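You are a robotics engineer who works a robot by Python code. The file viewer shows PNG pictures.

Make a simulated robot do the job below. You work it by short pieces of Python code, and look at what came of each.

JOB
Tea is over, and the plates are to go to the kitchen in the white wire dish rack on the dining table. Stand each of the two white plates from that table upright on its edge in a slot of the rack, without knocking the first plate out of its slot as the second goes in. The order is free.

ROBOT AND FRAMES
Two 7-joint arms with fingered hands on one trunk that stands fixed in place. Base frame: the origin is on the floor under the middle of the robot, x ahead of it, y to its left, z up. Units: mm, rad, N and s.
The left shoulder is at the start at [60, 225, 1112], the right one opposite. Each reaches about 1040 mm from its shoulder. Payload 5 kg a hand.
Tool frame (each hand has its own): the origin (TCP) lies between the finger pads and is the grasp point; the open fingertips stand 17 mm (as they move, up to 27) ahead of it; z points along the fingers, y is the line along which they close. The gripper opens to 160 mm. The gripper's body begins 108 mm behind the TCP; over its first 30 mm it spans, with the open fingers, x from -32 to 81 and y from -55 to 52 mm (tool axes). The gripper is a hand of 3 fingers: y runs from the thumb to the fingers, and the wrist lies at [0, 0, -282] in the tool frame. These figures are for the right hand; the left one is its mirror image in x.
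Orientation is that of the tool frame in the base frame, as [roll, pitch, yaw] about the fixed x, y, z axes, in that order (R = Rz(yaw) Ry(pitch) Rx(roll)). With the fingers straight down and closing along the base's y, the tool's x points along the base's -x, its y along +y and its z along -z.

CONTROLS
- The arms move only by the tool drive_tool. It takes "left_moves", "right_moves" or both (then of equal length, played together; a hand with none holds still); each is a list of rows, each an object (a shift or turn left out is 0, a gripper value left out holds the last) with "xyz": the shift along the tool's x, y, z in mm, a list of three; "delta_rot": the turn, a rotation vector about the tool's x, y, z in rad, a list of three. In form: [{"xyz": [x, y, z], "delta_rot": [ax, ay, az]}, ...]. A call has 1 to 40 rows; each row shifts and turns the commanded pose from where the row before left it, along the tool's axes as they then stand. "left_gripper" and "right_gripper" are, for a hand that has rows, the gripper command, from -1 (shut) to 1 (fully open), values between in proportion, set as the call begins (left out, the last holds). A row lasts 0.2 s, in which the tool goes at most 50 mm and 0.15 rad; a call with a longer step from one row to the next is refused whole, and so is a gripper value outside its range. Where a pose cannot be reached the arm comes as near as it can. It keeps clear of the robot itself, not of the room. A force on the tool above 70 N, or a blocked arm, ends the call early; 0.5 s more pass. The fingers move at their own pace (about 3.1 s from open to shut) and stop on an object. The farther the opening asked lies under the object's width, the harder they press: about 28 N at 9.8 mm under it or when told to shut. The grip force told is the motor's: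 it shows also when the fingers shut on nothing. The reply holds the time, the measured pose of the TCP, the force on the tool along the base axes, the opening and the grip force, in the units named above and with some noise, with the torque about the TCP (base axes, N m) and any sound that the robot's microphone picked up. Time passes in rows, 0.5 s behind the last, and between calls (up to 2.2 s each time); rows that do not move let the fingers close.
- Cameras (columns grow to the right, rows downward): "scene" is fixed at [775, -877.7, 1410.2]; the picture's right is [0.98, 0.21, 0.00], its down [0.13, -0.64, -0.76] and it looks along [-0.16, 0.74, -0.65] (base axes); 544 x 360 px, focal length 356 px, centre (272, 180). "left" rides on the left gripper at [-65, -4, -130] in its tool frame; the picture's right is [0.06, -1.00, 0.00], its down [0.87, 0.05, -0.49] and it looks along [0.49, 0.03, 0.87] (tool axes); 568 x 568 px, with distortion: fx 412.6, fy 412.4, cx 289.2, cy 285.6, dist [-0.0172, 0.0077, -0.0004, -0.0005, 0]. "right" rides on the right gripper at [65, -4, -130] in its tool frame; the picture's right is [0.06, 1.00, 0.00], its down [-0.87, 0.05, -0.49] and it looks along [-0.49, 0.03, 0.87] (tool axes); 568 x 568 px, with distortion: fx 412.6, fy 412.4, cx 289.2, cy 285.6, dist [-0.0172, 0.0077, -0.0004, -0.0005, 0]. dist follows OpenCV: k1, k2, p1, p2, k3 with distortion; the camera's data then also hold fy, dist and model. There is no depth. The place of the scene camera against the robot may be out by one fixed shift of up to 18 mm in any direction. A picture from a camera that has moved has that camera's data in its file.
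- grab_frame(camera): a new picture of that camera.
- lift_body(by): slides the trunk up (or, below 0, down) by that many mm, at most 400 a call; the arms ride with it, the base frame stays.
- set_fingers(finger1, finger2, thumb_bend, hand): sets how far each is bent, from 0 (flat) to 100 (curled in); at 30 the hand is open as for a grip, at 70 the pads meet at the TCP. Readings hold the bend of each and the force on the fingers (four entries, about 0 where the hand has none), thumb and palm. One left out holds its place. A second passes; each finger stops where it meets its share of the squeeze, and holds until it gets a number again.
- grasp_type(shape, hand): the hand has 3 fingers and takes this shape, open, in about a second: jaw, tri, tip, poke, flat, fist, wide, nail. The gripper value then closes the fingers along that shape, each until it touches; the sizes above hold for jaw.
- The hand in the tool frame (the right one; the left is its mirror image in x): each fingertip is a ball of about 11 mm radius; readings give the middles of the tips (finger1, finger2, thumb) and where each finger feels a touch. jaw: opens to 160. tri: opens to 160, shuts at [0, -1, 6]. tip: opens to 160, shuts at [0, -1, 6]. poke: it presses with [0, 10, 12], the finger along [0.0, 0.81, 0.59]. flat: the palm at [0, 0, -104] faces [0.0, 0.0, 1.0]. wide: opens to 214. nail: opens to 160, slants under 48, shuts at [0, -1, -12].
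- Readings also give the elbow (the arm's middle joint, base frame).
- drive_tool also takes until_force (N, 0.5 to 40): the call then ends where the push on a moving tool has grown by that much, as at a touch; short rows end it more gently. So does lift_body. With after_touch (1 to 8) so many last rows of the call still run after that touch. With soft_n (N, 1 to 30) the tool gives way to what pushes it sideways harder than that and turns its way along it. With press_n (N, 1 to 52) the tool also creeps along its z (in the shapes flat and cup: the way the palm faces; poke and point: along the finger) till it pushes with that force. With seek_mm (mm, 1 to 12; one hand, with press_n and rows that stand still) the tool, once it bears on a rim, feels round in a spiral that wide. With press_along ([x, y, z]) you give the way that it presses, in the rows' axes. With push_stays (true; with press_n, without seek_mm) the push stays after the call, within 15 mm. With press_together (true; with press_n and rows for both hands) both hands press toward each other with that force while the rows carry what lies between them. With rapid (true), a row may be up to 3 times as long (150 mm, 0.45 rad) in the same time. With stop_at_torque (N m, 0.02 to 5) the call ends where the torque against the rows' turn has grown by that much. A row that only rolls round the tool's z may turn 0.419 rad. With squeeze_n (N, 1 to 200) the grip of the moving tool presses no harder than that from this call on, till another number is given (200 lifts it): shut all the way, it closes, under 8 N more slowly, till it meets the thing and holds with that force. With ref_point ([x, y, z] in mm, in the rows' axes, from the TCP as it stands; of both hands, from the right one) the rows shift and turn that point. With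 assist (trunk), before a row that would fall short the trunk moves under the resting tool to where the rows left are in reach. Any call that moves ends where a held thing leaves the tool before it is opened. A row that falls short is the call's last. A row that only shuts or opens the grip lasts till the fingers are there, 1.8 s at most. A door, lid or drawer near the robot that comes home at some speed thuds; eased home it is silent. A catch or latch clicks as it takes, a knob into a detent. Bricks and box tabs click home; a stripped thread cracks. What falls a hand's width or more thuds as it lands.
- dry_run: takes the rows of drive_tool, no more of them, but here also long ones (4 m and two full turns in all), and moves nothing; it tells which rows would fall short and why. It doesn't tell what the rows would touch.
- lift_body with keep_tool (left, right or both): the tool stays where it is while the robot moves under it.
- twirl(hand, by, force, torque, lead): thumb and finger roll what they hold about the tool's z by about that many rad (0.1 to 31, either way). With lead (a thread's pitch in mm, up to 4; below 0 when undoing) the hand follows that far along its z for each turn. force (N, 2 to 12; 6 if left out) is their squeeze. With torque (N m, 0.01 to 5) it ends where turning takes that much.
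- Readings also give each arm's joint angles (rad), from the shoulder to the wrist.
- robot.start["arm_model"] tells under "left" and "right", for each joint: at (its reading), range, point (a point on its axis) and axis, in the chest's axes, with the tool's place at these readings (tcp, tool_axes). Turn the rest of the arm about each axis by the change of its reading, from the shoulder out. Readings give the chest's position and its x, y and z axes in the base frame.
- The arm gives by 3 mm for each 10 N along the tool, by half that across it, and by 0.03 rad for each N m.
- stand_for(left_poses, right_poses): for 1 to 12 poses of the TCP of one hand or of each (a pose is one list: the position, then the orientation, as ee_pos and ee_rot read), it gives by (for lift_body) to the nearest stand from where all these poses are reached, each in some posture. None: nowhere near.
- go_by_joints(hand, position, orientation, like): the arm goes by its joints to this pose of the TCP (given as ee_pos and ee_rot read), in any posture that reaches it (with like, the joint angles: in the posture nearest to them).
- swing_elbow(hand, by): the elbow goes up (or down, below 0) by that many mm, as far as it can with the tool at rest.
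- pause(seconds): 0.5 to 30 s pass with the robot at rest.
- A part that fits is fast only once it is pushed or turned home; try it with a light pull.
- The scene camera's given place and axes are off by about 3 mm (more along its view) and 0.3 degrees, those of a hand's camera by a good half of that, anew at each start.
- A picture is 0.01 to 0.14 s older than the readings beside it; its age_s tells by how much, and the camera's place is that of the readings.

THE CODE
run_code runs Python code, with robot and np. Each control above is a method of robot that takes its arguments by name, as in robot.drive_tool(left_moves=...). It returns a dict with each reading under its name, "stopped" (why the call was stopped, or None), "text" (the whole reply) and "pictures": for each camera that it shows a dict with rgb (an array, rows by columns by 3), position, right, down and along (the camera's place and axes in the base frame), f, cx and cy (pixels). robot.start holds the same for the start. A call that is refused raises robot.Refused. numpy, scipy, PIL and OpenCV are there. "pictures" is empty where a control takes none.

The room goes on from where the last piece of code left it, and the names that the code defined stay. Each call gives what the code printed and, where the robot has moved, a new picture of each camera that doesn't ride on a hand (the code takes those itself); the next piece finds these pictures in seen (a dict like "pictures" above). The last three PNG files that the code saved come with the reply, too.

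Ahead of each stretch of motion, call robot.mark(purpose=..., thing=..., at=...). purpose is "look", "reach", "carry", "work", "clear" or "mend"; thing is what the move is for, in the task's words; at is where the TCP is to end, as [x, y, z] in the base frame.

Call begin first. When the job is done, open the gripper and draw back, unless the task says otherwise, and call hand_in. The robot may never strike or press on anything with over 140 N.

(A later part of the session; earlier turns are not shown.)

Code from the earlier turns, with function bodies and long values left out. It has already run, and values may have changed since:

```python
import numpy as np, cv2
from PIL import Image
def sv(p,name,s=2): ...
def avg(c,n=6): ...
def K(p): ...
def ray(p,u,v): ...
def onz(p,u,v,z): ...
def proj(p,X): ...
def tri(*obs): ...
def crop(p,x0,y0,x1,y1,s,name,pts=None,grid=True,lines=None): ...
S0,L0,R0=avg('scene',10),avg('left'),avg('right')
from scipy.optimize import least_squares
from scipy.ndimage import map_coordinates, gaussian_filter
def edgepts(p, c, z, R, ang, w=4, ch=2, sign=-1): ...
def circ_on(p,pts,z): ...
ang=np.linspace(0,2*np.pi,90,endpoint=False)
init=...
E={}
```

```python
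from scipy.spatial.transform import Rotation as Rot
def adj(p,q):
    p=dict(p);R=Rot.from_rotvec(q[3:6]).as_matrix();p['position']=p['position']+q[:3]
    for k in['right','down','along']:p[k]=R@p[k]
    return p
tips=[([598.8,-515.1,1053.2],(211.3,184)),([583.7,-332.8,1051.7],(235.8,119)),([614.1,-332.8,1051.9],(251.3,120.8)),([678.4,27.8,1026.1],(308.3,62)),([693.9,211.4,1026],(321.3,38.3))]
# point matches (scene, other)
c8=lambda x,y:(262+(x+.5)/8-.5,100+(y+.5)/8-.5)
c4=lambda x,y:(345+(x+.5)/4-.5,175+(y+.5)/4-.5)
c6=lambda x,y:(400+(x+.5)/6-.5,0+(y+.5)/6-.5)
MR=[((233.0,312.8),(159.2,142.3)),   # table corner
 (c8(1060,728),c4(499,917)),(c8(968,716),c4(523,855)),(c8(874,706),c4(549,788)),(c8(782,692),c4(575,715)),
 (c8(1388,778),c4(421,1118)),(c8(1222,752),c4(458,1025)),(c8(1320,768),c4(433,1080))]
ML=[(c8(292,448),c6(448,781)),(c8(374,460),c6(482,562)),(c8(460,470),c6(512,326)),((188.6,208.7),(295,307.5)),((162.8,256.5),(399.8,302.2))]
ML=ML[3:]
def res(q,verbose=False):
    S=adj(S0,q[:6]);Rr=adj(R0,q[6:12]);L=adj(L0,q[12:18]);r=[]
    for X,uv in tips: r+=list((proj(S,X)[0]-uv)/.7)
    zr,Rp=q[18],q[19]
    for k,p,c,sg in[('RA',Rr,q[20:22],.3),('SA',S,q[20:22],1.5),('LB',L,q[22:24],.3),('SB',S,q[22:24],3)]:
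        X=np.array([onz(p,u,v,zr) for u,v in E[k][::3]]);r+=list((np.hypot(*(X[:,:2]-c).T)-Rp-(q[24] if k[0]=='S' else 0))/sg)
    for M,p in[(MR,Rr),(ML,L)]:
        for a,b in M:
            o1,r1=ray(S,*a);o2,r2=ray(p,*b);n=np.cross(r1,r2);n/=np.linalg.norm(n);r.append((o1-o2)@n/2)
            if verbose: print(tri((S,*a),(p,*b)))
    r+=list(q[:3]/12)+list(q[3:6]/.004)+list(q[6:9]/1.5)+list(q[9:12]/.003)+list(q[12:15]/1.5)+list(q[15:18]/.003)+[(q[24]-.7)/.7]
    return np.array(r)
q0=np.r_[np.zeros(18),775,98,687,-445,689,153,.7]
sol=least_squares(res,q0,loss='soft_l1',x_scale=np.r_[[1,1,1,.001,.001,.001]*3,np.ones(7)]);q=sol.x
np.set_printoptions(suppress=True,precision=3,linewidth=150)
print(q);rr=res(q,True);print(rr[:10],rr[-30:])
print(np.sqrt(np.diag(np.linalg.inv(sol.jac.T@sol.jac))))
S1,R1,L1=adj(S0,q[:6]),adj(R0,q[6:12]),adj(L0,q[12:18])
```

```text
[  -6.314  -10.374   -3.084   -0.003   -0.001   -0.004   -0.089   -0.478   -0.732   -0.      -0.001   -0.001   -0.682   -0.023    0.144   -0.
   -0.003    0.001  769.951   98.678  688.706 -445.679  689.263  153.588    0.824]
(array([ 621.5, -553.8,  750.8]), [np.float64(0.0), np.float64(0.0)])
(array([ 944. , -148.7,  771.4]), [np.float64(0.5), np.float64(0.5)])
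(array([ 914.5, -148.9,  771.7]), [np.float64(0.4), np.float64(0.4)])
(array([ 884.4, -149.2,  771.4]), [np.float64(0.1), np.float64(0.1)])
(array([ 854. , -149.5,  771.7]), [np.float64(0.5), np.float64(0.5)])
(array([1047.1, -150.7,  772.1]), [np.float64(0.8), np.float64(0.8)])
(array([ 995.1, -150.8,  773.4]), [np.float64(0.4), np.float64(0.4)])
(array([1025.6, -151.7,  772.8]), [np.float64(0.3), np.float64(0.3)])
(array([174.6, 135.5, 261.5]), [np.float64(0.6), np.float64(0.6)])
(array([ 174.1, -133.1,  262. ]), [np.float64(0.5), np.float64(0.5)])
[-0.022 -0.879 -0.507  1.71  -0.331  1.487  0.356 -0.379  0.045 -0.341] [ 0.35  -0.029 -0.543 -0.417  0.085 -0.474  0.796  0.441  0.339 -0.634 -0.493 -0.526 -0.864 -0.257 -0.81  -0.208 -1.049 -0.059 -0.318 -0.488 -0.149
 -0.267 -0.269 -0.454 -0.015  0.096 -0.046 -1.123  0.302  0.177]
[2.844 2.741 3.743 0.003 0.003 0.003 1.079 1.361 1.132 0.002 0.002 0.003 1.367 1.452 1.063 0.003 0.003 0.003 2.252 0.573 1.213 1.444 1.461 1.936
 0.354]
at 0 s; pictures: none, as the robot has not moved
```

```python
# rack points
zb=772
print('R wire feet on long wire2');
for xy in [(499,917),(523,855),(549,788),(575,715),(604,646),(703,390),(458,1025),(433,1080),(421,1118)]: print(onz(R1,*c4(*xy),zb))
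print('R long wire1')
for xy in [(487,88),(437,275),(410,375),(384,465),(358,552),(335,632),(312,708),(293,781),(273,850),(255,913),(226,1017),(211,1071),(202,1110)]: print(onz(R1,*c4(*xy),zb))
print('L long wire3')
for xy in [(422,945),(448,781),(482,562),(512,326),(550,69)]: print(onz(L1,*c6(*xy),zb))
print('S long wire3')
for xy in [(240,441),(292,448),(374,460),(460,470),(620,490),(1050,541),(1192,558),(1280,570),(1350,577)]: print(onz(S1,*c8(*xy),zb))
# hoop 9 top
x9=944
def onx(p,u,v,x):
    o,r=ray(p,u,v); return o+r*(x-o[0])/r[0]
print('hoop9 R',[onx(R1,*c4(*xy),x9) for xy in [(499,917),(540,1010),(570,1080),(595,1108),(625,1118)]])
print('hoop9 S',[onx(S1,*c8(*xy),x9) for xy in [(1060,728),(1133,555),(1118,390),(1112,378),(1045,535)]])
print('hoop0 L',[onx(L1,*c6(*xy),675) for xy in [(448,781),(660,822),(720,828),(1000,815)]])
# top rim
print('top rim')
print(tri((S1,*c8(1608,868)),(R1,*c4(72,1368))), tri((S1,*c8(88,668)),(R1,*c4(372,207))),tri((S1,*c8(250,130)),(L1,*c6(305,1185))))
print('table', [onz(R1,u,v,751) for u,v in [(159.2,142.3),(340,155.3),(567,167),(192,505)]],[onz(L1,u,v,751) for u,v in [(153,200),(345,189.5),(430,185),(110,2)]])
for k,p,pts in [('R',R1,[(208.7,210),(261,158.5),(317.3,212),(264,263),(230,251),(300,250)]),('S',S1,[(250,272),(277,248.4),(305,272),(280,295.7),(297,256),(297,290)]),('L',L1,[(187.5,112),(254,50),(316,117),(255,187)])]:
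    for z in [752,756,760]: print(k,z,circ_on(p,pts,z))
```

```text
R wire feet on long wire2
[ 942.795 -149.657  772.   ]
[ 913.769 -149.598  772.   ]
[ 884.003 -149.5    772.   ]
[ 853.359 -150.134  772.   ]
[ 825.845 -149.29   772.   ]
[ 735.138 -148.85   772.   ]
[ 997.107 -149.436  772.   ]
[1026.883 -150.845  772.   ]
[1048.222 -149.84   772.   ]
R long wire1
[ 651.925 -235.017  772.   ]
[ 704.694 -234.469  772.   ]
[ 735.607 -234.194  772.   ]
[ 765.28  -234.409  772.   ]
[ 795.792 -234.874  772.   ]
[ 825.56  -235.028  772.   ]
[ 855.543 -235.536  772.   ]
[ 885.972 -235.018  772.   ]
[ 916.433 -235.179  772.   ]
[ 945.774 -235.232  772.   ]
[ 997.741 -235.043  772.   ]
[1026.642 -234.906  772.   ]
[1048.365 -234.104  772.   ]
L long wire3
[651.132 -45.639 772.   ]
[675.103 -45.94  772.   ]
[704.95  -46.226 772.   ]
[734.678 -45.601 772.   ]
[764.393 -45.674 772.   ]
S long wire3
[654.713 -48.341 772.   ]
[674.214 -48.697 772.   ]
[704.798 -49.833 772.   ]
[736.37  -49.463 772.   ]
[794.437 -49.613 772.   ]
[945.726 -48.405 772.   ]
[994.262 -48.109 772.   ]
[1023.908  -48.771  772.   ]
[1047.456  -47.833  772.   ]
hoop9 R [array([ 944.   , -148.842,  770.774]), array([ 944.   , -150.985,  812.052]), array([ 944.   , -152.707,  839.917]), array([ 944.   , -149.18 ,  850.201]), array([ 944.   , -141.215,  853.504])]
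hoop9 S [array([ 944.   , -149.319,  772.588]), array([ 944.   , -173.023,  864.852]), array([944.   , -91.986, 868.524]), array([944.   , -78.819, 864.   ]), array([944.   , -45.982, 772.541])]
hoop0 L [array([675.   , -46.183, 771.416]), array([675.   , -59.25 , 811.097]), array([675.   , -64.26 , 817.405]), array([675.   , -99.807, 819.803])]
top rim
(array([1051.9, -297.6,  874.3]), [np.float64(2.2), np.float64(2.2)]) (array([ 648.4, -299. ,  875.5]), [np.float64(0.2), np.float64(0.2)]) (array([646.5,   5.5, 871.3]), [np.float64(0.6), np.float64(0.6)])
table [array([ 621.412, -553.802,  751.   ]), array([ 623.027, -368.196,  751.   ]), array([ 619.51, -127.6 ,  751.  ]), array([1234.451, -554.288,  751.   ])] [array([622.485, 262.589, 751.   ]), array([621.272,  67.001, 751.   ]), array([620.77 , -18.289, 751.   ]), array([790.934, 261.   , 751.   ])]
R 752 (array([ 691.324, -445.583,   60.136]), np.float64(0.1580780436121323))
R 756 (array([ 689.877, -445.406,   59.585]), np.float64(0.15670866860388344))
R 760 (array([ 688.43 , -445.229,   59.033]), np.float64(0.15533727025767163))
S 752 (array([ 688.871, -441.623,   59.873]), np.float64(0.3848156485077361))
S 756 (array([ 689.358, -444.348,   59.508]), np.float64(0.38408146020727685))
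S 760 (array([ 689.845, -447.073,   59.144]), np.float64(0.38333673083763387))
L 752 (array([689.517, 153.896,  59.883]), np.float64(0.10917016174391847))
L 756 (array([690.045, 153.525,  59.297]), np.float64(0.10810353423950403))
L 760 (array([690.572, 153.155,  58.71 ]), np.float64(0.10703683795918906))
at 0 s; pictures: none, as the robot has not moved
```

```python
print(tri((S1,*c8(1133,560)),(R1,*c4(585,1100))))
# hoop model: lean dx at top, height h, inset dy, corner radius
def hoop(x,dx,h,dy,rc=14,y0=-149.5,y1=-46,z0=772):
    pts=[]
    A=np.array([y0,0]);B=np.array([y0+dy,h]);C=np.array([y1-dy,h]);D=np.array([y1,0])
    def cor(a,b,c):
        u=(a-b)/np.linalg.norm(a-b);v=(c-b)/np.linalg.norm(c-b)
        return [(1-t)**2*(b+u*rc)+2*t*(1-t)*b+t*t*(b+v*rc) for t in np.linspace(0,1,8)]
    Q=np.array([A]+cor(A,B,C)+cor(B,C,D)+[D])
    return np.c_[x+dx*Q[:,1]/h,Q[:,0],z0+Q[:,1]]
def dpoly(uv,L):
    a=L[:-1];b=L[1:];t=np.clip(((uv-a)*(b-a)).sum(1)/((b-a)**2).sum(1),0,1);return np.linalg.norm(a+t[:,None]*(b-a)-uv,axis=1).min()
obs=[(R1,9,c4(*xy)) for xy in [(540,1010),(570,1080),(595,1108),(625,1118)]]+[(R1,8,c4(*xy)) for xy in [(560,935),(595,1010),(620,1040),(650,1048)]]+[(R1,7,c4(*xy)) for xy in [(585,860),(620,935),(645,965),(675,977)]]
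obs+=[(S1,9,c8(*xy)) for xy in [(1100,640),(1133,555),(1126,470),(1114,380),(1080,445)]]+[(S1,8,c8(*xy)) for xy in [(1000,625),(1037,520),(1020,370)]]+[(S1,7,c8(*xy)) for xy in [(900,620),(937,500),(928,355)]]
obs+=[(L1,0,c6(*xy)) for xy in [(560,800),(660,822),(720,828),(1000,815)]]+[(L1,2,c6(*xy)) for xy in [(640,300),(760,275),(1000,252)]]+[(L1,3,c6(*xy)) for xy in [(650,35),(720,5)]]
f=lambda w:[dpoly(np.array(uv),proj(p,hoop(675+30*i,*w))) for p,i,uv in obs]
so=least_squares(f,[6,78,8,14]);print(so.x,so.fun);HW=so.x
def rackl():
    Ls=[hoop(675+30*i,*HW) for i in range(10)]
    Ls+=[np.array([[651,y,772],[1048,y,772]]) for y in(-235,-149.5,-46)]
    return Ls
crop(S0,262,100,475,250,8,'a.png',lines=[proj(S1,l) for l in rackl()])
crop(R0,345,175,568,540,4,'b.png',lines=[proj(R1,l) for l in rackl()])
crop(L0,400,0,568,220,6,'c.png',lines=[proj(L1,l) for l in rackl()[:4]])
```

```text
(array([ 950.9, -146.3,  842.1]), [np.float64(0.5), np.float64(0.5)])
[ 5.421 75.592  0.528 12.14 ] [0.442 0.009 0.116 0.481 0.072 0.487 0.199 0.375 0.072 1.156 0.287 0.299 0.028 0.174 0.007 0.135 0.354 0.487 0.305 0.213 0.7   0.01  0.302 0.728
 0.458 0.308 0.171 0.251 0.025 0.001 1.723 1.443]
at 0 s; pictures: a.png, b.png, c.png
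```

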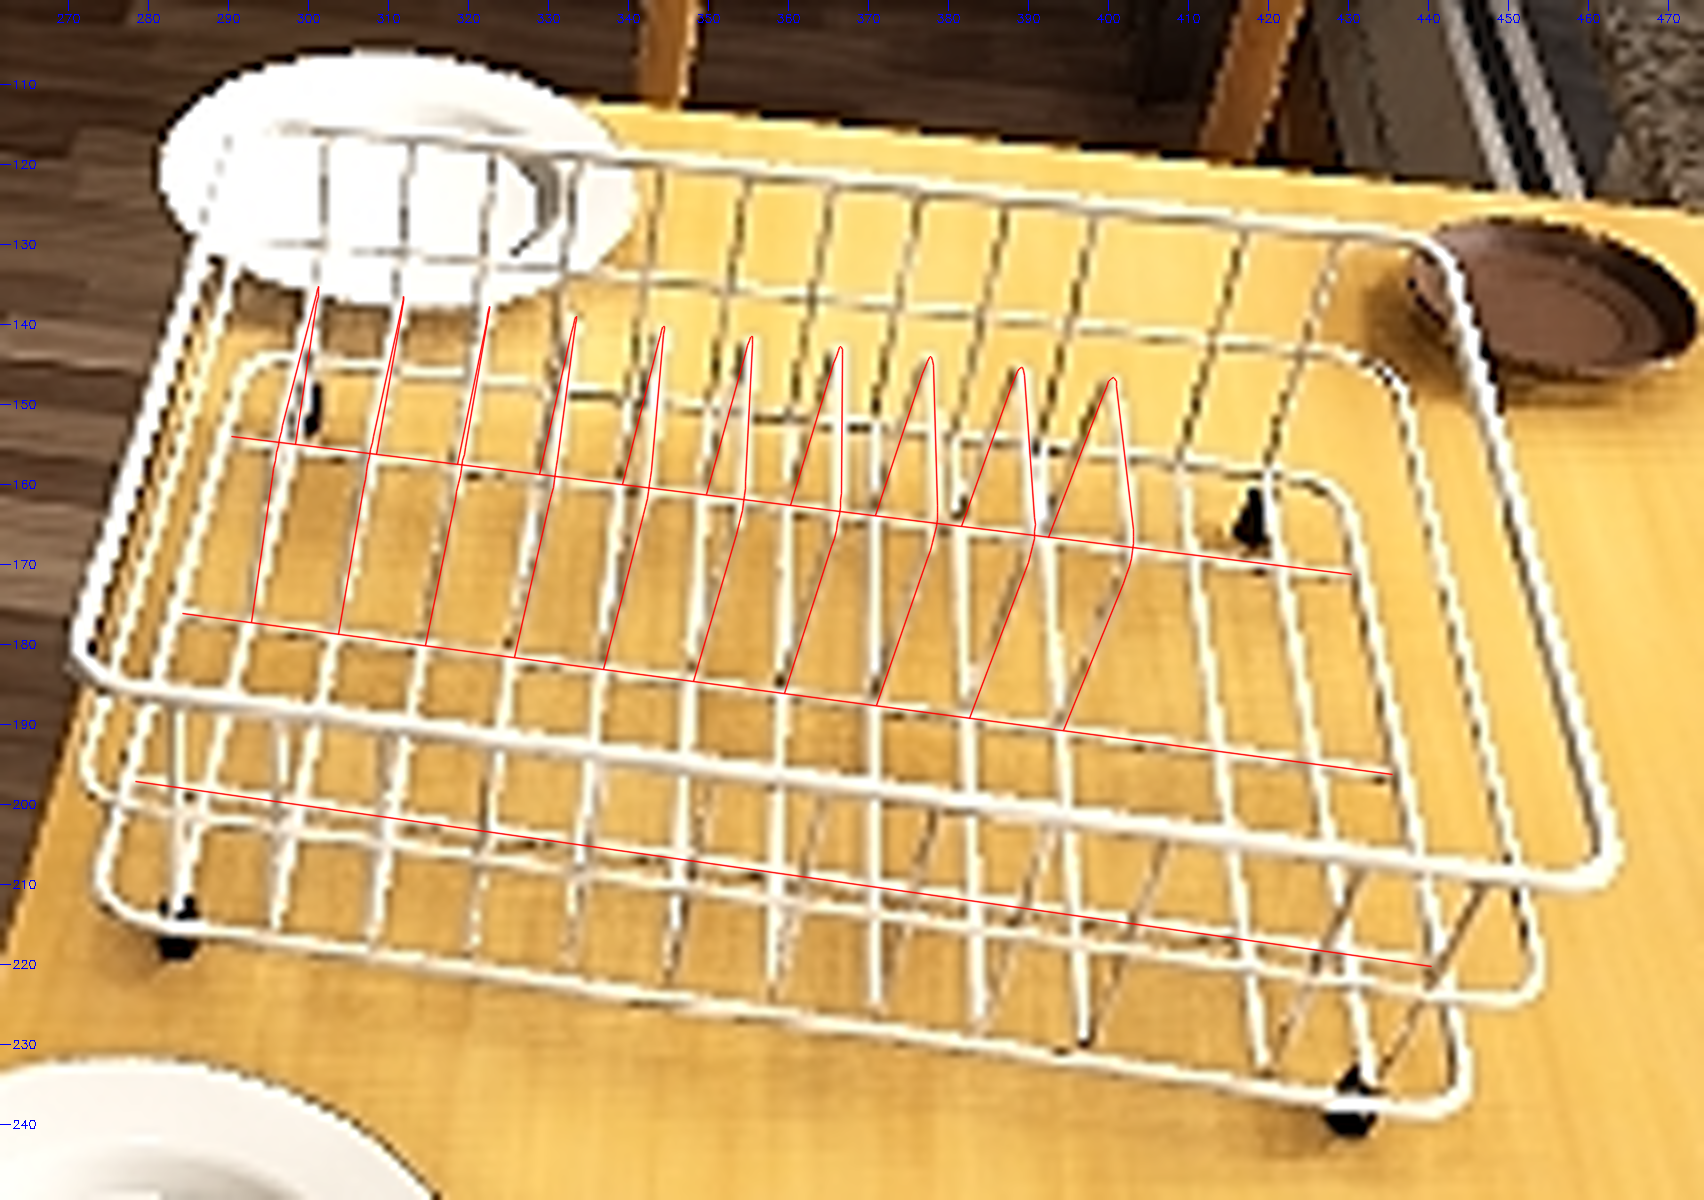

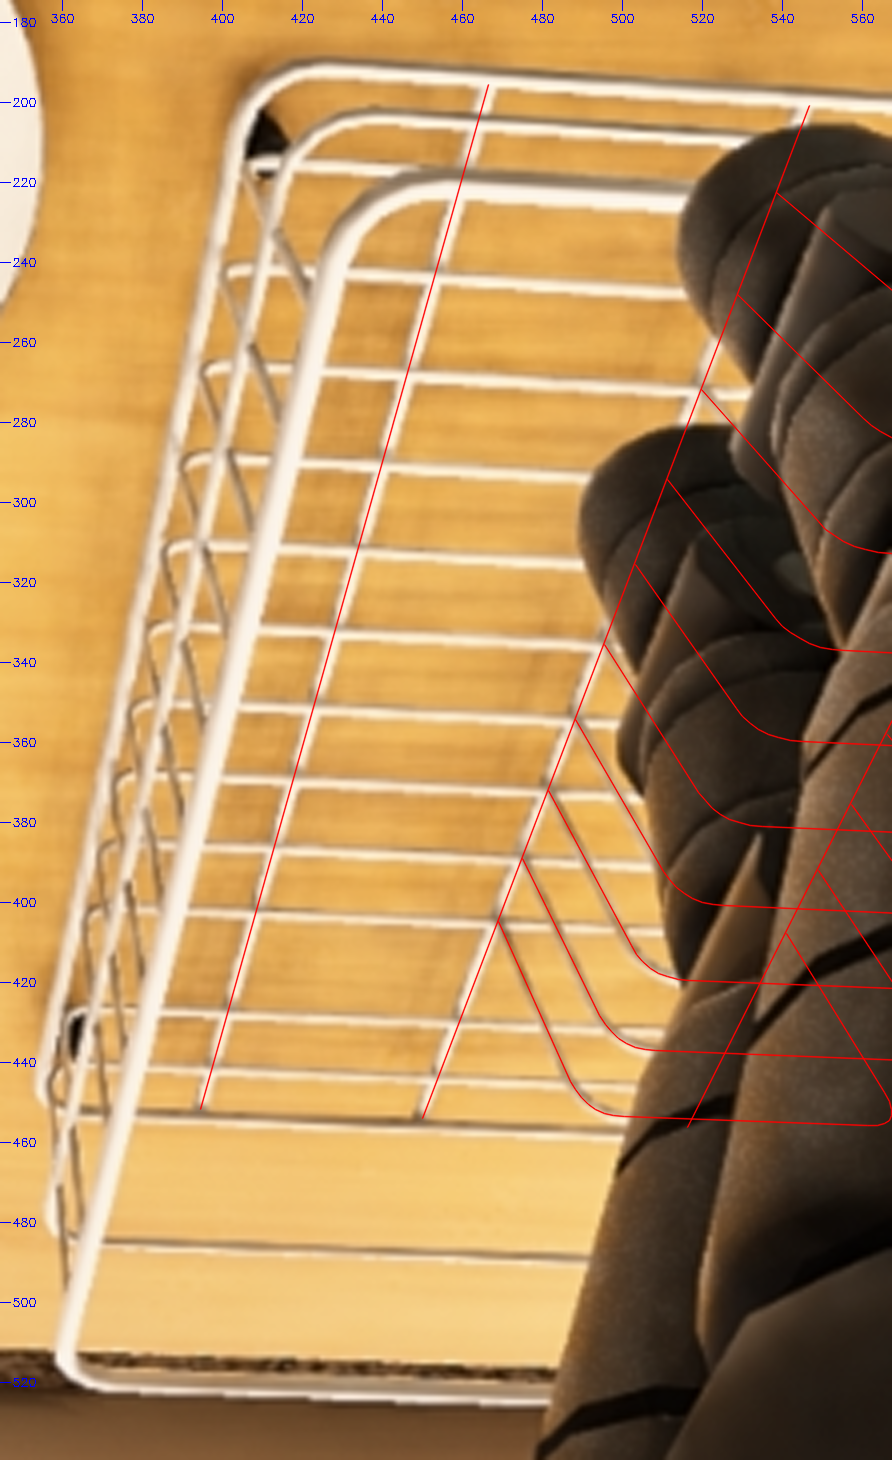

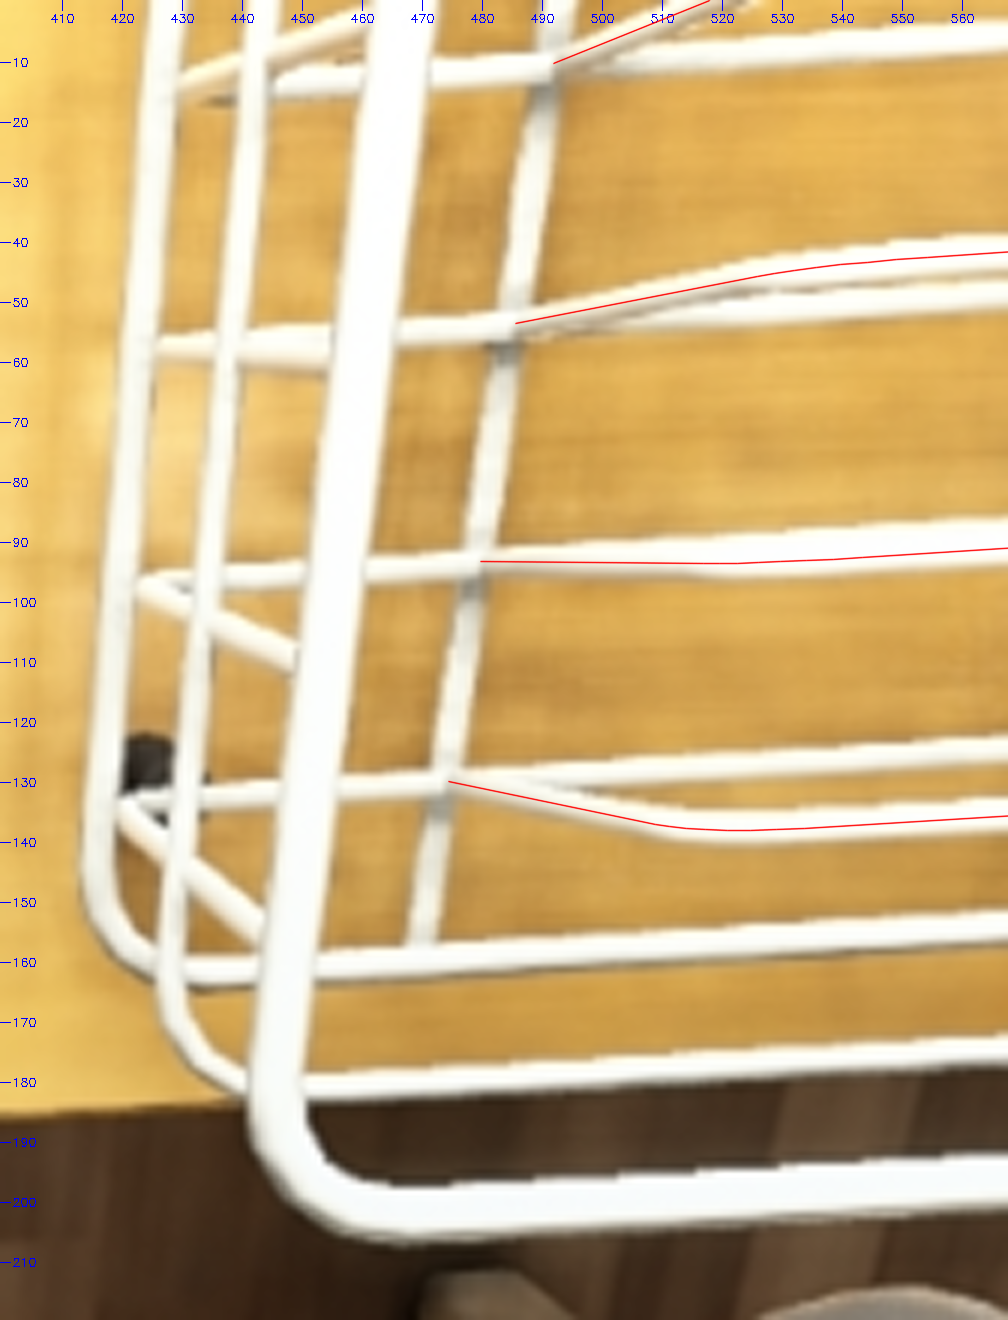

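```python
AM=robot.start['arm_model']
def fk(h,qq,chest=(1.7,-0.9,1112.7),full=False):
    m=AM[h];R=np.eye(3);t=np.zeros(3);pts=[]
    for a,p,q0,qi in zip(m['axis'],m['point'],m['at'],qq):
        a=np.array(a);a=a/np.linalg.norm(a);p=np.array(p);pts.append(R@p+t+np.array([0,0,1112.]))
        Ri=Rot.from_rotvec(a*(qi-q0)).as_matrix();ti=p-Ri@p
        t=R@ti+t;R=R@Ri
    X=R@np.array(m['tcp'])+t+np.array([0,0,1112.]);Rt=R@np.array(m['tool_axes']).T
    return (X,Rt,pts) if full else (X,Rt)
def ik(h,X,R,q0,w=0.02):
    rg=np.array(AM[h]['range']);q0=np.clip(q0,rg[:,0]+.011,rg[:,1]-.011)
    def f(qq):
        x,r=fk(h,qq);return np.r_[(x-X)/100,Rot.from_matrix(r@R.T).as_rotvec()*3,w*(qq-q0)]
    s=least_squares(f,q0,bounds=(rg[:,0]+.01,rg[:,1]-.01),max_nfev=60);return s.x,np.linalg.norm(s.fun[:6])*100
def Rx(a):return Rot.from_euler('x',a,degrees=True).as_matrix()
def Ry(a):return Rot.from_euler('y',a,degrees=True).as_matrix()
def Rz(a):return Rot.from_euler('z',a,degrees=True).as_matrix()
Rtop=np.array([[0,-1,0],[0,0,-1],[1,0,0.]]).T   # thumb on top
Rbot=np.array([[0,1,0],[0,0,1],[1,0,0.]]).T   # thumb below
def rows_between(X0,R0_,X1,R1_):
    return {'xyz':list(map(float,R0_.T@(np.array(X1)-X0))),'delta_rot':list(map(float,Rot.from_matrix(R0_.T@R1_).as_rotvec()))}
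st=robot.start
def pose(r,h): return np.array(r[h+'_ee_pos'],float),Rot.from_euler('xyz',r[h+'_ee_rot']).as_matrix()
def follow(h,poses,q0,n=6):
    X0,Ra=fk(h,q0);qq=np.array(q0)
    for X1,Rb in poses:
        rv=Rot.from_matrix(Ra.T@Rb).as_rotvec();mx=0
        for t in np.linspace(0,1,n+1)[1:]:
            qq,e=ik(h,X0+(np.array(X1)-X0)*t,Ra@Rot.from_rotvec(rv*t).as_matrix(),qq);mx=max(mx,e)
        print('  ',np.round(X1),qq.round(2),'err',round(e,1),round(mx,1),'elbow',fk(h,qq,full=True)[2][3].round())
        X0,Ra=np.array(X1),Rb
    return qq
for h,y in[('right',-446),('left',153.6)]:
    for nm,Rg in[('top',Rtop),('bot',Rbot)]:
        Rg=Ry(10)@Rg;print(h,nm)
        follow(h,[([540,y,780],Rg),([604,y,766],Rg)],AM[h]['at'])
        X0,Ra=pose(st,h)
        r=robot.dry_run(**{h+'_moves':[rows_between(X0,Ra,[540,y,780],Rg),rows_between(np.array([540,y,780]),Rg,[604,y,766],Rg)]})
        print(r['text'])
# rack left top rim
print([onz(L1,*c6(*xy),873) for xy in [(403,10),(350,500),(285,1050),(600,1205),(1000,1180)]])
print([onz(S1,*c8(*xy),873) for xy in [(500,146),(900,188),(1300,228)]])
```

```text
right top
   [ 540 -446  780] [ 2.12  2.05  1.29  2.2  -2.85  0.35 -2.93] err 1.8 45.4 elbow [ -93. -458.  820.]
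   [ 604 -446  766] [ 1.93  2.05  1.36  2.05 -2.85  0.34 -2.89] err 11.6 11.6 elbow [ -29. -482.  814.]
every row is in reach
right fingertips at the last pose, as now bent (base frame): [[596.0, -461.0, 676.0], [596.0, -431.0, 676.0], [626.0, -446.0, 856.0]]
right bot
   [ 540 -446  780] [ 2.09  1.97  1.24  2.2   0.15 -0.33 -2.41] err 0.0 0.1 elbow [ -91. -481.  840.]
   [ 604 -446  766] [ 1.92  2.03  1.31  2.06  0.15 -0.36 -2.4 ] err 0.0 0.0 elbow [ -26. -487.  818.]
every row is in reach
right fingertips at the last pose, as now bent (base frame): [[627.0, -431.0, 854.0], [627.0, -461.0, 854.0], [594.0, -446.0, 675.0]]
left top
   [540. 154. 780.] [ 0.73  1.58  0.37  2.38  0.34 -2.4   2.95] err 0.0 0.0 elbow [369. 453. 988.]
   [604. 154. 766.] [ 0.62  1.5   0.38  2.23  0.35 -2.2   2.98] err 0.0 0.0 elbow [ 397.  430. 1027.]
every row is in reach
left fingertips at the last pose, as now bent (base frame): [[594.0, 168.0, 675.0], [594.0, 138.0, 675.0], [625.0, 153.0, 856.0]]
left bot
   [540. 154. 780.] [-0.88  1.72 -0.42  2.28 -2.85  1.98  2.99] err 60.6 60.6 elbow [ 321.  -83. 1123.]
   [604. 154. 766.] [-0.82  1.71 -0.51  2.12 -2.85  1.8   2.99] err 62.6 62.6 elbow [ 341.  -65. 1123.]
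every row is in reach
left fingertips at the last pose, as now bent (base frame): [[626.0, 138.0, 854.0], [626.0, 168.0, 854.0], [593.0, 153.0, 674.0]]
[array([764.595,  11.433, 873.   ]), array([721.747,  10.807, 873.   ]), array([663.994,  10.569, 873.   ]), array([643.052, -29.642, 873.   ]), array([643.326, -77.184, 873.   ])]
[array([735.691,  10.235, 873.   ]), array([875.688,  10.459, 873.   ]), array([1010.131,   11.989,  873.   ])]
at 0 s; pictures: scene
```

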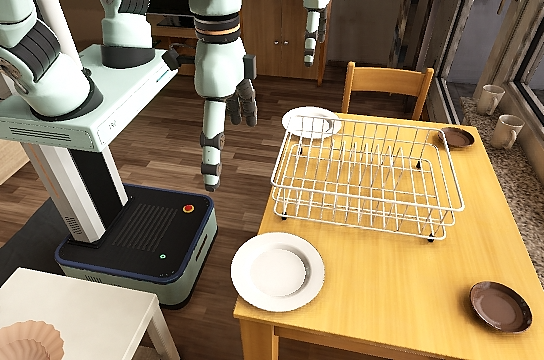

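```python
def dry(h,poses,cur=None):
    X0,Ra=pose(cur or st,h);rows=[]
    for X1,Rb in poses:
        rows.append(rows_between(X0,Ra,X1,Rb));X0,Ra=np.array(X1,float),Rb
    try:
        r=robot.dry_run(**{h+'_moves':rows});return r
    except robot.Refused as e: return {'text':'REFUSED '+str(e)}
# plate frame: n = plate up normal, at pick Rp=I, grip at -x side
PITCH=10
def tool_from_plate(C,Rp,Rg,off=np.array([-85,0,-4.])): return np.array(C)+Rp@off, Rp@Ry(PITCH)@Rg
def rackRp(face,phi,lean=4):
    # face +1: hollow side to +x. phi: hand leans toward +y by phi degrees
    base=Ry(90) if face>0 else Rz(180)@Ry(90)
    return Ry(lean)@Rx(-phi)@base
for h,y in[('right',-446),('left',153.6)]:
  for nm,Rg in[('top',Rtop),('bot',Rbot)]:
    for face in(1,-1):
      for phi in ([0,-30] if h=='right' else [0,35]):
        for sx in (780,):
            Rp=rackRp(face,phi)
            g=tool_from_plate([689,y,770],np.eye(3),Rg)
            up=tool_from_plate([689,y,900],np.eye(3),Rg)
            a=tool_from_plate([sx+6+10*face+8,-98,990],Rp,Rg);b=tool_from_plate([sx+6+10*face,-98,858],Rp,Rg)
            r=dry(h,[(g[0]-g[1][:,2]*60,g[1]),g,up,a,b])
            print(h,nm,face,phi,sx,'|',r['text'].split('\n')[:-1])
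print(r.keys())
```

```text
right top 1 0 780 | ['right hand would fall short: row 4, 5 (row 4: the arm is stretched; short by 62.0 mm and 0.244 rad; no clear posture reaches the last pose from here; it does with the tool turned by [0.0, -0.524, 0.0] rad about the base axes; with assist the robot looks for a place from which the rows are in reach)']
right top 1 -30 780 | ['right hand would fall short: row 4, 5 (row 4: the arm is stretched; short by 50.0 mm and 0.209 rad; no clear posture reaches the last pose from here; it does with the tool turned by [-0.017, -0.454, -0.262] rad about the base axes; with assist the robot looks for a place from which the rows are in reach)']
right top -1 0 780 | ['every row is in reach']
right top -1 -30 780 | ['every row is in reach']
right bot 1 0 780 | ['right hand would fall short: row 4, 5 (row 4: the arm is stretched; short by 62.0 mm and 0.244 rad; no clear posture reaches the last pose from here; it does with the tool turned by [0.0, -0.524, 0.0] rad about the base axes; with assist the robot looks for a place from which the rows are in reach)']
right bot 1 -30 780 | ['right hand would fall short: row 4, 5 (row 4: joint 5 at its end (1 is at the shoulder); short by 50.0 mm and 0.209 rad; no clear posture reaches the last pose from here; it does with the tool turned by [0.349, -0.297, -0.262] rad about the base axes; with assist the robot looks for a place from which the rows are in reach)']
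right bot -1 0 780 | ['right hand would fall short: row 4, 5 (row 4: joint 7 at its end (1 is at the shoulder); short by 38.0 mm and 0.279 rad; another posture of the arm reaches the last pose; with assist the robot looks for a place from which the rows are in reach)']
right bot -1 -30 780 | ['every row is in reach']
left top 1 0 780 | ['left hand would fall short: row 4, 5 (row 4: the arm is stretched; short by 76.0 mm and 0.332 rad; no clear posture reaches the last pose from here; with assist the robot looks for a place from which the rows are in reach)']
left top 1 35 780 | ['left hand would fall short: row 4, 5 (row 4: the arm is stretched; short by 40.0 mm and 0.192 rad; no clear posture reaches the last pose from here; it does with the tool turned by [0.017, -0.436, 0.297] rad about the base axes; with assist the robot looks for a place from which the rows are in reach)']
left top -1 0 780 | ['left hand would fall short: row 4, 5 (row 4: the arm is stretched; short by 78.0 mm and 0.681 rad; no clear posture reaches the last pose from here; it does with the tool turned by [0.0, -0.524, 0.0] rad about the base axes; with assist the robot looks for a place from which the rows are in reach)']
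left top -1 35 780 | ['every row is in reach']
left bot 1 0 780 | ['left hand would fall short: row 4, 5 (row 4: the arm is stretched; short by 76.0 mm and 0.332 rad; no clear posture reaches the last pose from here; with assist the robot looks for a place from which the rows are in reach)']
left bot 1 35 780 | ['left hand would fall short: row 4, 5 (row 4: the arm is stretched; short by 40.0 mm and 0.209 rad; no clear posture reaches the last pose from here; it does with the tool turned by [0.017, -0.436, 0.297] rad about the base axes; with assist the robot looks for a place from which the rows are in reach)']
left bot -1 0 780 | ['left hand would fall short: row 4, 5 (row 4: joint 5 at its end (1 is at the shoulder); short by 79.0 mm and 0.681 rad; no clear posture reaches the last pose from here; it does with the tool turned by [0.0, -0.524, 0.0] rad about the base axes; with assist the robot looks for a place from which the rows are in reach)']
left bot -1 35 780 | ['every row is in reach']
dict_keys(['stopped', 'text', 'every row is in reach', 'left fingertips at the last pose, as now bent (base frame)', 'pictures'])
at 0 s; pictures: scene
```

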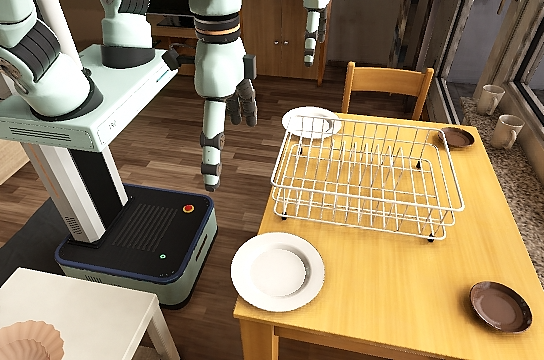

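```python
rng=np.random.default_rng(0)
def allsol(h,X,R,n=40):
    rg=np.array(AM[h]['range']);out=[]
    for _ in range(n):
        q0=rng.uniform(rg[:,0],rg[:,1]);qq,e=ik(h,np.array(X,float),R,q0,w=1e-4)
        if e<.5: out.append(qq)
    out.sort(key=lambda v:(v[5]>0,v[0]))
    for v in out: print('   ',v.round(2),fk(h,v,full=True)[2][3].round(), round(min((v-rg[:,0]).min(),(rg[:,1]-v).min()),2))
for h,y,phi in[('right',-446,-25),('left',153.6,35)]:
    g=tool_from_plate([689,y,770],np.eye(3),Rtop);print(h,'pick');allsol(h,*g,n=26)
    b=tool_from_plate([746,-98,858],rackRp(-1,phi),Rtop);print(h,'place',b[0]);allsol(h,*b,n=20)
```

```text
right pick
    [-1.61 -1.36 -2.38  2.06 -0.68 -0.95  2.48] [ 102. -618. 1030.] 0.11
    [ 0.3   1.27 -0.63  2.06  0.33 -2.24 -2.21] [ 429. -384. 1150.] 0.5
    [ 0.6   1.13 -0.29  2.06 -0.05 -1.94 -2.68] [ 366. -482. 1166.] 0.32
    [ 0.75  1.1  -0.13  2.06 -0.19 -1.81 -2.86] [ 332. -519. 1163.] 0.14
    [ 0.81  1.09 -0.06  2.06 -0.24 -1.75 -2.93] [ 317. -532. 1160.] 0.07
    [ 0.85  1.09 -0.02  2.06 -0.27 -1.71 -2.97] [ 308. -540. 1157.] 0.03
    [ 0.86  1.09  0.    2.06 -0.28 -1.7  -2.99] [ 303. -544. 1156.] 0.01
    [ 1.3   1.2   0.5   2.06 -0.57 -1.25  2.8 ] [ 180. -610. 1094.] 0.2
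    [ 1.53  1.36  0.76  2.06 -0.68 -0.95  2.48] [ 102. -618. 1030.] 0.5
    [ 1.87  1.89  1.22  2.06 -0.25 -0.39  1.26] [ -17. -526.  855.] 0.17
    [ 0.43  1.19 -0.48  2.06  1.84  2.11 -0.74] [ 403. -431. 1162.] 0.5
    [ 0.57  1.14 -0.33  2.06  1.83  1.97 -0.79] [ 373. -473. 1166.] 0.5
    [ 0.63  1.12 -0.26  2.06  1.82  1.92 -0.81] [ 359. -490. 1166.] 0.5
    [ 0.94  1.1   0.09  2.06  1.83  1.62 -0.91] [ 283. -559. 1149.] 0.5
    [ 1.46  1.29  0.68  2.06  1.92  1.05 -1.11] [ 128. -618. 1054.] 0.5
right place [ 755.364 -133.923  934.569]
    [ 0.55  1.31  1.37  1.19  2.37 -1.62 -2.02] [ 413. -417. 1145.] 0.49
    [-0.45  1.09 -0.94  1.19  0.58  1.41 -0.88] [ 404. -160. 1313.] 0.97
    [ 0.17  0.92  0.32  1.19 -0.52  1.12 -0.13] [ 398. -341. 1299.] 1.14
    [ 0.19  0.92  0.36  1.19 -0.56  1.12 -0.11] [ 398. -345. 1296.] 1.14
    [ 0.22  0.93  0.42  1.19 -0.62  1.13 -0.08] [ 399. -352. 1291.] 1.13
    [ 0.35  1.88  2.44  1.19  2.81  2.75 -0.68] [ 436. -296.  985.] 0.05
    [ 0.55  1.34  1.43  1.19 -1.8   1.66  0.15] [ 414. -417. 1134.] 0.72
left pick
    [ 0.62  1.51  0.38  2.23  0.35 -2.2   2.97] [ 396.  431. 1026.] 0.03
    [ 0.63  1.51  0.38  2.23  0.34 -2.19  2.96] [ 395.  432. 1025.] 0.04
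    [ 0.64  1.52  0.4   2.23  0.32 -2.18  2.93] [ 391.  436. 1020.] 0.07
    [ 0.76  1.57  0.48  2.23  0.19 -2.08  2.75] [364. 461. 990.] 0.26
    [ 1.01  1.73  0.65  2.23 -0.07 -1.82  2.34] [288. 493. 914.] 0.33
    [ 1.06  1.77  0.68  2.23 -0.12 -1.76  2.26] [271. 495. 899.] 0.29
    [ 1.37  2.05  0.84  2.23 -0.35 -1.38  1.75] [156. 465. 803.] 0.01
    [-0.54  1.59 -0.51  2.23  2.81  2.18 -0.36] [ 413.   31. 1137.] 0.05
    [ 0.08  1.41 -0.04  2.23  2.16  2.45 -1.28] [ 461.  265. 1124.] 0.34
    [ 0.22  1.41  0.07  2.23  2.07  2.42 -1.42] [ 453.  315. 1105.] 0.34
    [ 0.68  1.53  0.42  2.23  1.93  2.15 -1.75] [ 384.  444. 1012.] 0.34
    [ 1.08  1.78  0.69  2.23  1.94  1.73 -1.99] [263. 495. 892.] 0.28
    [ 1.35  2.03  0.83  2.23  2.01  1.4  -2.16] [164. 469. 808.] 0.03
left place [754.847 -49.246 927.179]
    [-0.7   1.75 -1.89  1.17 -0.21 -2.21 -2.65] [ 388.   -9. 1133.] 0.31
    [-0.31  1.04 -0.25  1.17 -2.28 -1.01 -2.98] [ 410.  187. 1309.] 0.02
    [-0.16  1.02  0.04  1.17 -2.62 -0.94 -2.83] [ 418.  228. 1298.] 0.17
    [-0.49  1.11 -0.62  1.17  0.64  1.18 -0.61] [ 400.  130. 1307.] 0.95
    [-0.41  1.07 -0.45  1.17  0.5   1.09 -0.51] [ 405.  158. 1311.] 0.99
    [-0.27  1.03 -0.16  1.17  0.23  0.99 -0.33] [ 412.  200. 1307.] 1.03
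    [-0.13  1.03  0.11  1.17 -0.06  0.93 -0.13] [ 420.  238. 1294.] 1.03
    [-0.05  1.04  0.26  1.17 -0.24  0.92 -0.02] [ 424.  257. 1283.] 1.02
at 0 s; pictures: none, as the robot has not moved
```

```python
QP={};QL={}
g=tool_from_plate([689,153.6,770],np.eye(3),Rtop);pre=(g[0]-g[1][:,2]*70,g[1])
QP['left'],e=ik('left',*pre,np.array([0.6,1.5,0.35,2.23,1.93,2.15,-1.7]),w=.002);print(QP['left'],e)
g=tool_from_plate([689,-445.7,770],np.eye(3),Rtop);pre=(g[0]-g[1][:,2]*70,g[1])
QP['right'],e=ik('right',*pre,np.array([0.8,1.1,-.05,2.06,1.83,1.75,-.85]),w=.002);print(QP['right'],e)
def show(h,qa,qb,n=10):
    for t in np.linspace(0,1,n+1):
        X,R,pts=fk(h,qa+(qb-qa)*t,full=True);print('  ',X.round(),'z',R[:,2].round(2),'y',R[:,1].round(2),'wr',pts[5].round(),'el',pts[3].round())
for h in QP:
    print(h,'reach');show(h,np.array(AM[h]['at']),QP[h])
for h,y,phi,sx in[('left',153.6,30,780),('right',-445.7,-10,720)]:
    up=tool_from_plate([680,y,830],np.eye(3),Rtop);qa,e=ik(h,*up,QP[h],w=.002)
    a=tool_from_plate([sx+4,-100,975],rackRp(-1,phi),Rtop);qb,e2=ik(h,*a,np.array([0,1,0,1.1,0,1,-.2]),w=.002)
    print(h,'carry',qa,e,qb,e2);show(h,qa,qb)
```

```text
[ 0.797  1.61   0.397  2.384  1.649  2.345 -2.044] 0.000277949098356884
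[ 0.935  1.059 -0.064  2.209  1.652  1.851 -1.006] 9.126187526927499e-05
left reach
   [ 678.  120. 1031.] z [ 0. -0. -1.] y [ 0.  1. -0.] wr [ 678.  120. 1313.] el [ 348.  222. 1395.]
   [587.  80. 949.] z [-0.34 -0.21 -0.91] y [ 0.15  0.95 -0.28] wr [ 683.  141. 1207.] el [ 378.  238. 1361.]
   [504.  35. 917.] z [-0.58 -0.45 -0.67] y [ 0.13  0.77 -0.63] wr [ 668.  162. 1107.] el [ 403.  258. 1322.]
   [449.  -8. 923.] z [-0.66 -0.67 -0.33] y [-0.01  0.45 -0.89] wr [ 636.  181. 1016.] el [ 422.  283. 1281.]
   [433. -39. 951.] z [-0.55 -0.83  0.04] y [-0.14  0.05 -0.99] wr [589. 195. 940.] el [ 434.  311. 1238.]
   [453. -49. 979.] z [-0.28 -0.89  0.36] y [-0.15 -0.33 -0.93] wr [532. 202. 879.] el [ 438.  340. 1193.]
   [496. -33. 990.] z [ 0.09 -0.83  0.55] y [-0.02 -0.55 -0.83] wr [470. 202. 836.] el [ 435.  370. 1147.]
   [542.   6. 971.] z [ 0.47 -0.67  0.57] y [ 0.16 -0.58 -0.8 ] wr [408. 194. 810.] el [ 424.  398. 1101.]
   [572.  59. 923.] z [ 0.79 -0.44  0.43] y [ 0.24 -0.43 -0.87] wr [350. 182. 802.] el [ 406.  425. 1055.]
   [572. 112. 854.] z [ 0.97 -0.2   0.16] y [ 0.12 -0.21 -0.97] wr [300. 168. 808.] el [ 381.  448. 1011.]
   [535. 154. 778.] z [ 0.98 -0.   -0.17] y [-0.17 -0.   -0.98] wr [258. 154. 827.] el [350. 466. 969.]
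right reach
   [ 599. -422. 1059.] z [ 0.  0. -1.] y [0. 1. 0.] wr [ 599. -422. 1341.] el [ 260. -369. 1432.]
   [ 559. -367. 1000.] z [-0.14  0.27 -0.95] y [0.27 0.93 0.23] wr [ 598. -443. 1268.] el [ 278. -383. 1412.]
   [ 529. -312.  965.] z [-0.2   0.53 -0.82] y [0.57 0.75 0.34] wr [ 586. -462. 1197.] el [ 294. -400. 1390.]
   [ 513. -266.  951.] z [-0.18  0.75 -0.63] y [0.82 0.47 0.33] wr [ 563. -478. 1129.] el [ 306. -419. 1367.]
   [ 514. -235.  949.] z [-0.07  0.91 -0.41] y [0.97 0.15 0.18] wr [ 533. -491. 1065.] el [ 314. -439. 1341.]
   [ 530. -224.  949.] z [ 0.13  0.97 -0.2 ] y [ 0.99 -0.14 -0.06] wr [ 495. -498. 1007.] el [ 319. -460. 1313.]
   [ 554. -237.  944.] z [ 0.37  0.93 -0.04] y [ 0.86 -0.36 -0.36] wr [ 451. -499.  955.] el [ 319. -482. 1285.]
   [ 577. -273.  925.] z [0.62 0.79 0.05] y [ 0.63 -0.45 -0.64] wr [ 403. -494.  911.] el [ 315. -503. 1255.]
   [ 587. -325.  890.] z [0.83 0.56 0.06] y [ 0.33 -0.41 -0.85] wr [ 354. -484.  875.] el [ 306. -524. 1225.]
   [ 575. -386.  840.] z [ 0.96  0.29 -0.03] y [ 0.05 -0.24 -0.97] wr [ 305. -467.  847.] el [ 294. -543. 1194.]
   [ 535. -446.  778.] z [ 0.98  0.   -0.17] y [-0.17  0.   -0.98] wr [ 258. -446.  827.] el [ 277. -561. 1163.]
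left carry [ 0.721  1.459  0.535  2.374  1.963  2.184 -1.883] 0.0012185006964090621 [-0.296  1.091 -0.073  0.68  -0.208  1.448 -0.161] 0.0005615716915581185
   [595. 154. 826.] z [ 0.98  0.   -0.17] y [-0.17 -0.   -0.98] wr [318. 154. 875.] el [ 376.  465. 1037.]
   [646. 118. 884.] z [ 0.98 -0.13  0.13] y [ 0.13 -0.03 -0.99] wr [369. 156. 848.] el [ 398.  439. 1060.]
   [669.  70. 942.] z [ 0.86 -0.33  0.39] y [ 0.38 -0.08 -0.92] wr [426. 162. 833.] el [ 416.  412. 1085.]
   [667.  15. 987.] z [ 0.64 -0.54  0.54] y [ 0.56 -0.15 -0.81] wr [487. 168. 833.] el [ 431.  383. 1110.]
   [ 649.  -38. 1011.] z [ 0.35 -0.74  0.57] y [ 0.67 -0.22 -0.7 ] wr [551. 172. 851.] el [ 442.  353. 1136.]
   [ 627.  -80. 1012.] z [ 0.05 -0.89  0.45] y [ 0.73 -0.27 -0.62] wr [613. 172. 886.] el [ 448.  323. 1162.]
   [ 616. -105.  996.] z [-0.19 -0.96  0.2 ] y [ 0.78 -0.27 -0.56] wr [670. 166. 939.] el [ 450.  292. 1188.]
   [ 626. -111.  975.] z [-0.32 -0.94 -0.12] y [ 0.84 -0.22 -0.5 ] wr [ 718.  153. 1010.] el [ 449.  261. 1215.]
   [ 664. -102.  966.] z [-0.31 -0.83 -0.45] y [ 0.92 -0.13 -0.38] wr [ 751.  133. 1094.] el [ 442.  232. 1240.]
   [723. -82. 986.] z [-0.15 -0.68 -0.72] y [ 0.98 -0.02 -0.19] wr [ 767.  109. 1189.] el [ 432.  203. 1266.]
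   [ 793.  -57. 1048.] z [ 0.11 -0.49 -0.86] y [0.99 0.09 0.08] wr [ 761.   81. 1291.] el [ 419.  177. 1290.]
right carry [ 0.808  0.939 -0.039  2.2    1.845  1.713 -0.853] 0.00011427711932769576 [-0.314  0.786 -0.213  1.104 -0.445  1.404 -0.214] 0.00017524236001382
   [ 595. -446.  826.] z [ 0.98 -0.   -0.17] y [-0.17 -0.   -0.98] wr [ 318. -446.  875.] el [ 299. -532. 1219.]
   [ 644. -368.  877.] z [ 0.95  0.29 -0.04] y [-0.01 -0.08 -1.  ] wr [ 375. -451.  887.] el [ 322. -506. 1234.]
   [ 664. -287.  918.] z [0.82 0.57 0.04] y [ 0.14 -0.14 -0.98] wr [ 433. -448.  908.] el [ 343. -477. 1250.]
   [ 663. -214.  947.] z [0.61 0.79 0.03] y [ 0.3  -0.19 -0.94] wr [ 492. -437.  937.] el [ 359. -448. 1267.]
   [ 649. -155.  961.] z [ 0.36  0.93 -0.05] y [ 0.44 -0.22 -0.87] wr [ 547. -418.  975.] el [ 371. -416. 1284.]
   [ 632. -116.  965.] z [ 0.12  0.97 -0.2 ] y [ 0.58 -0.23 -0.78] wr [ 598. -390. 1021.] el [ 379. -385. 1301.]
   [622. -96. 963.] z [-0.07  0.92 -0.39] y [ 0.71 -0.23 -0.66] wr [ 641. -354. 1074.] el [ 383. -352. 1318.]
   [628. -92. 963.] z [-0.17  0.78 -0.6 ] y [ 0.83 -0.21 -0.51] wr [ 675. -312. 1133.] el [ 382. -320. 1335.]
   [650. -98. 974.] z [-0.17  0.59 -0.79] y [ 0.93 -0.17 -0.33] wr [ 697. -265. 1197.] el [ 378. -289. 1352.]
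   [ 688. -108. 1004.] z [-0.07  0.38 -0.92] y [ 0.99 -0.11 -0.12] wr [ 707. -215. 1264.] el [ 370. -259. 1368.]
   [ 734. -115. 1058.] z [ 0.11  0.17 -0.98] y [ 0.99 -0.03  0.1 ] wr [ 704. -163. 1334.] el [ 358. -230. 1384.]
at 0 s; pictures: none, as the robot has not moved
```

```python
from scipy.spatial.transform import Slerp, RotationSpline
from scipy.interpolate import CubicSpline
def bez(P,t):
    P=[np.array(p,float) for p in P]
    while len(P)>1: P=[a+(b-a)*t for a,b in zip(P[:-1],P[1:])]
    return P[0]
def resample(fn,vmax=40,wmax=.135,ramp=3,N=300,nmin=1):
    ts=np.linspace(0,1,N+1);ps=[fn(t) for t in ts]
    ds=[max(np.linalg.norm(b[0]-a[0])/vmax,Rot.from_matrix(a[1].T@b[1]).magnitude()/wmax) for a,b in zip(ps[:-1],ps[1:])]
    s=np.r_[0,np.cumsum(ds)];n=nmin
    while True:
        i=np.arange(n);v=np.minimum(1,np.minimum((i+1)/(ramp+1),(n-i)/(ramp+1)))
        if v.sum()>=s[-1]:break
        n+=1
    c=np.cumsum(v)/v.sum()*s[-1]
    return [fn(t) for t in np.interp(c,s,ts)]
def torows(p0,ps):
    rows=[];a=p0
    for b in ps: rows.append(rows_between(a[0],a[1],b[0],b[1]));a=b
    return rows
def handpts(h,X,R,w=40):
    sg=1 if h=='right' else -1;y=w/2+22
    P=[[x,yy,z] for x in(-30,30) for yy,z in[(y,25),(-y,25),(70,-50),(-70,-50),(60,-110),(-60,-110)]]+[[sg*95,0,-125],[sg*95,0,-160],[50,0,-282],[-50,0,-282],[0,50,-282],[0,-50,-282]]
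    return X+np.array(P,float)@R.T
def boxd(P,lo,hi): return np.linalg.norm(np.maximum(0,np.maximum(np.array(lo)-P,P-np.array(hi))),axis=1).min()
RACK=([639,-307,750],[1060,14,877]);TABLE=([621,-555,700],[1235,263,751])
def check(h,ps,q0,ev=3,extra=None):
    qq=np.array(q0)
    for i,(X,R) in enumerate(ps):
        qn,e=ik(h,X,R,qq);dq=abs(qn-qq).max();qq=qn;P=handpts(h,X,R)
        if i%ev==0 or i==len(ps)-1: print(i,X.round(),R[:,2].round(2),qq.round(2),'e',round(e,1),'dq',round(dq,2),'rack',round(boxd(P,*RACK)),'tab',round(boxd(P,*TABLE)),'wr',(X-282*R[:,2]).round(),extra(X,R) if extra else '')
    return qq
CMD={h:pose(st,h) for h in('left','right')}
CB=np.array([689.3,153.6,770]);CA=np.array([688.7,-445.7,770])
g=tool_from_plate(CB,np.eye(3),Rtop);preL=(g[0]-g[1][:,2]*62,g[1])
def azel(az,el,roll):  # thumb-on-top frame yawed az, pitched down el, rolled about own z
    return Rz(az)@Ry(el)@Rtop@Rz(roll)
def decomp(R):
    z=R[:,2];az=np.degrees(np.arctan2(z[1],z[0]));el=np.degrees(-np.arcsin(z[2]));M=azel(az,el,0).T@R;return round(az),round(el),round(np.degrees(np.arctan2(M[1,0],M[0,0])))
print(np.allclose(azel(-180,90,90),CMD['left'][1],atol=.01),np.allclose(azel(-90,90,180),CMD['left'][1],atol=.01),np.allclose(azel(-180,90,-90),CMD['left'][1],atol=.01),np.allclose(azel(-90,90,0),CMD['left'][1],atol=.01))
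for h in QP: print(h,[decomp(fk(h,np.array(AM[h]['at'])+(QP[h]-np.array(AM[h]['at']))*t)[1]) for t in np.linspace(.05,1,12)])
```

```text
False False True True
left [(-150, 78, -54), (-146, 58, -41), (-141, 37, -29), (-134, 17, -17), (-124, -1, -9), (-111, -18, -3), (-92, -30, -3), (-68, -36, -8), (-43, -32, -14), (-24, -22, -15), (-10, -7, -9), (0, 10, 0)]
right [(119, 81, -144), (115, 66, -134), (109, 52, -125), (103, 38, -114), (95, 25, -102), (85, 14, -89), (73, 5, -75), (60, -1, -59), (45, -4, -43), (29, -2, -27), (14, 2, -12), (0, 10, 0)]
at 0 s; pictures: none, as the robot has not moved
```

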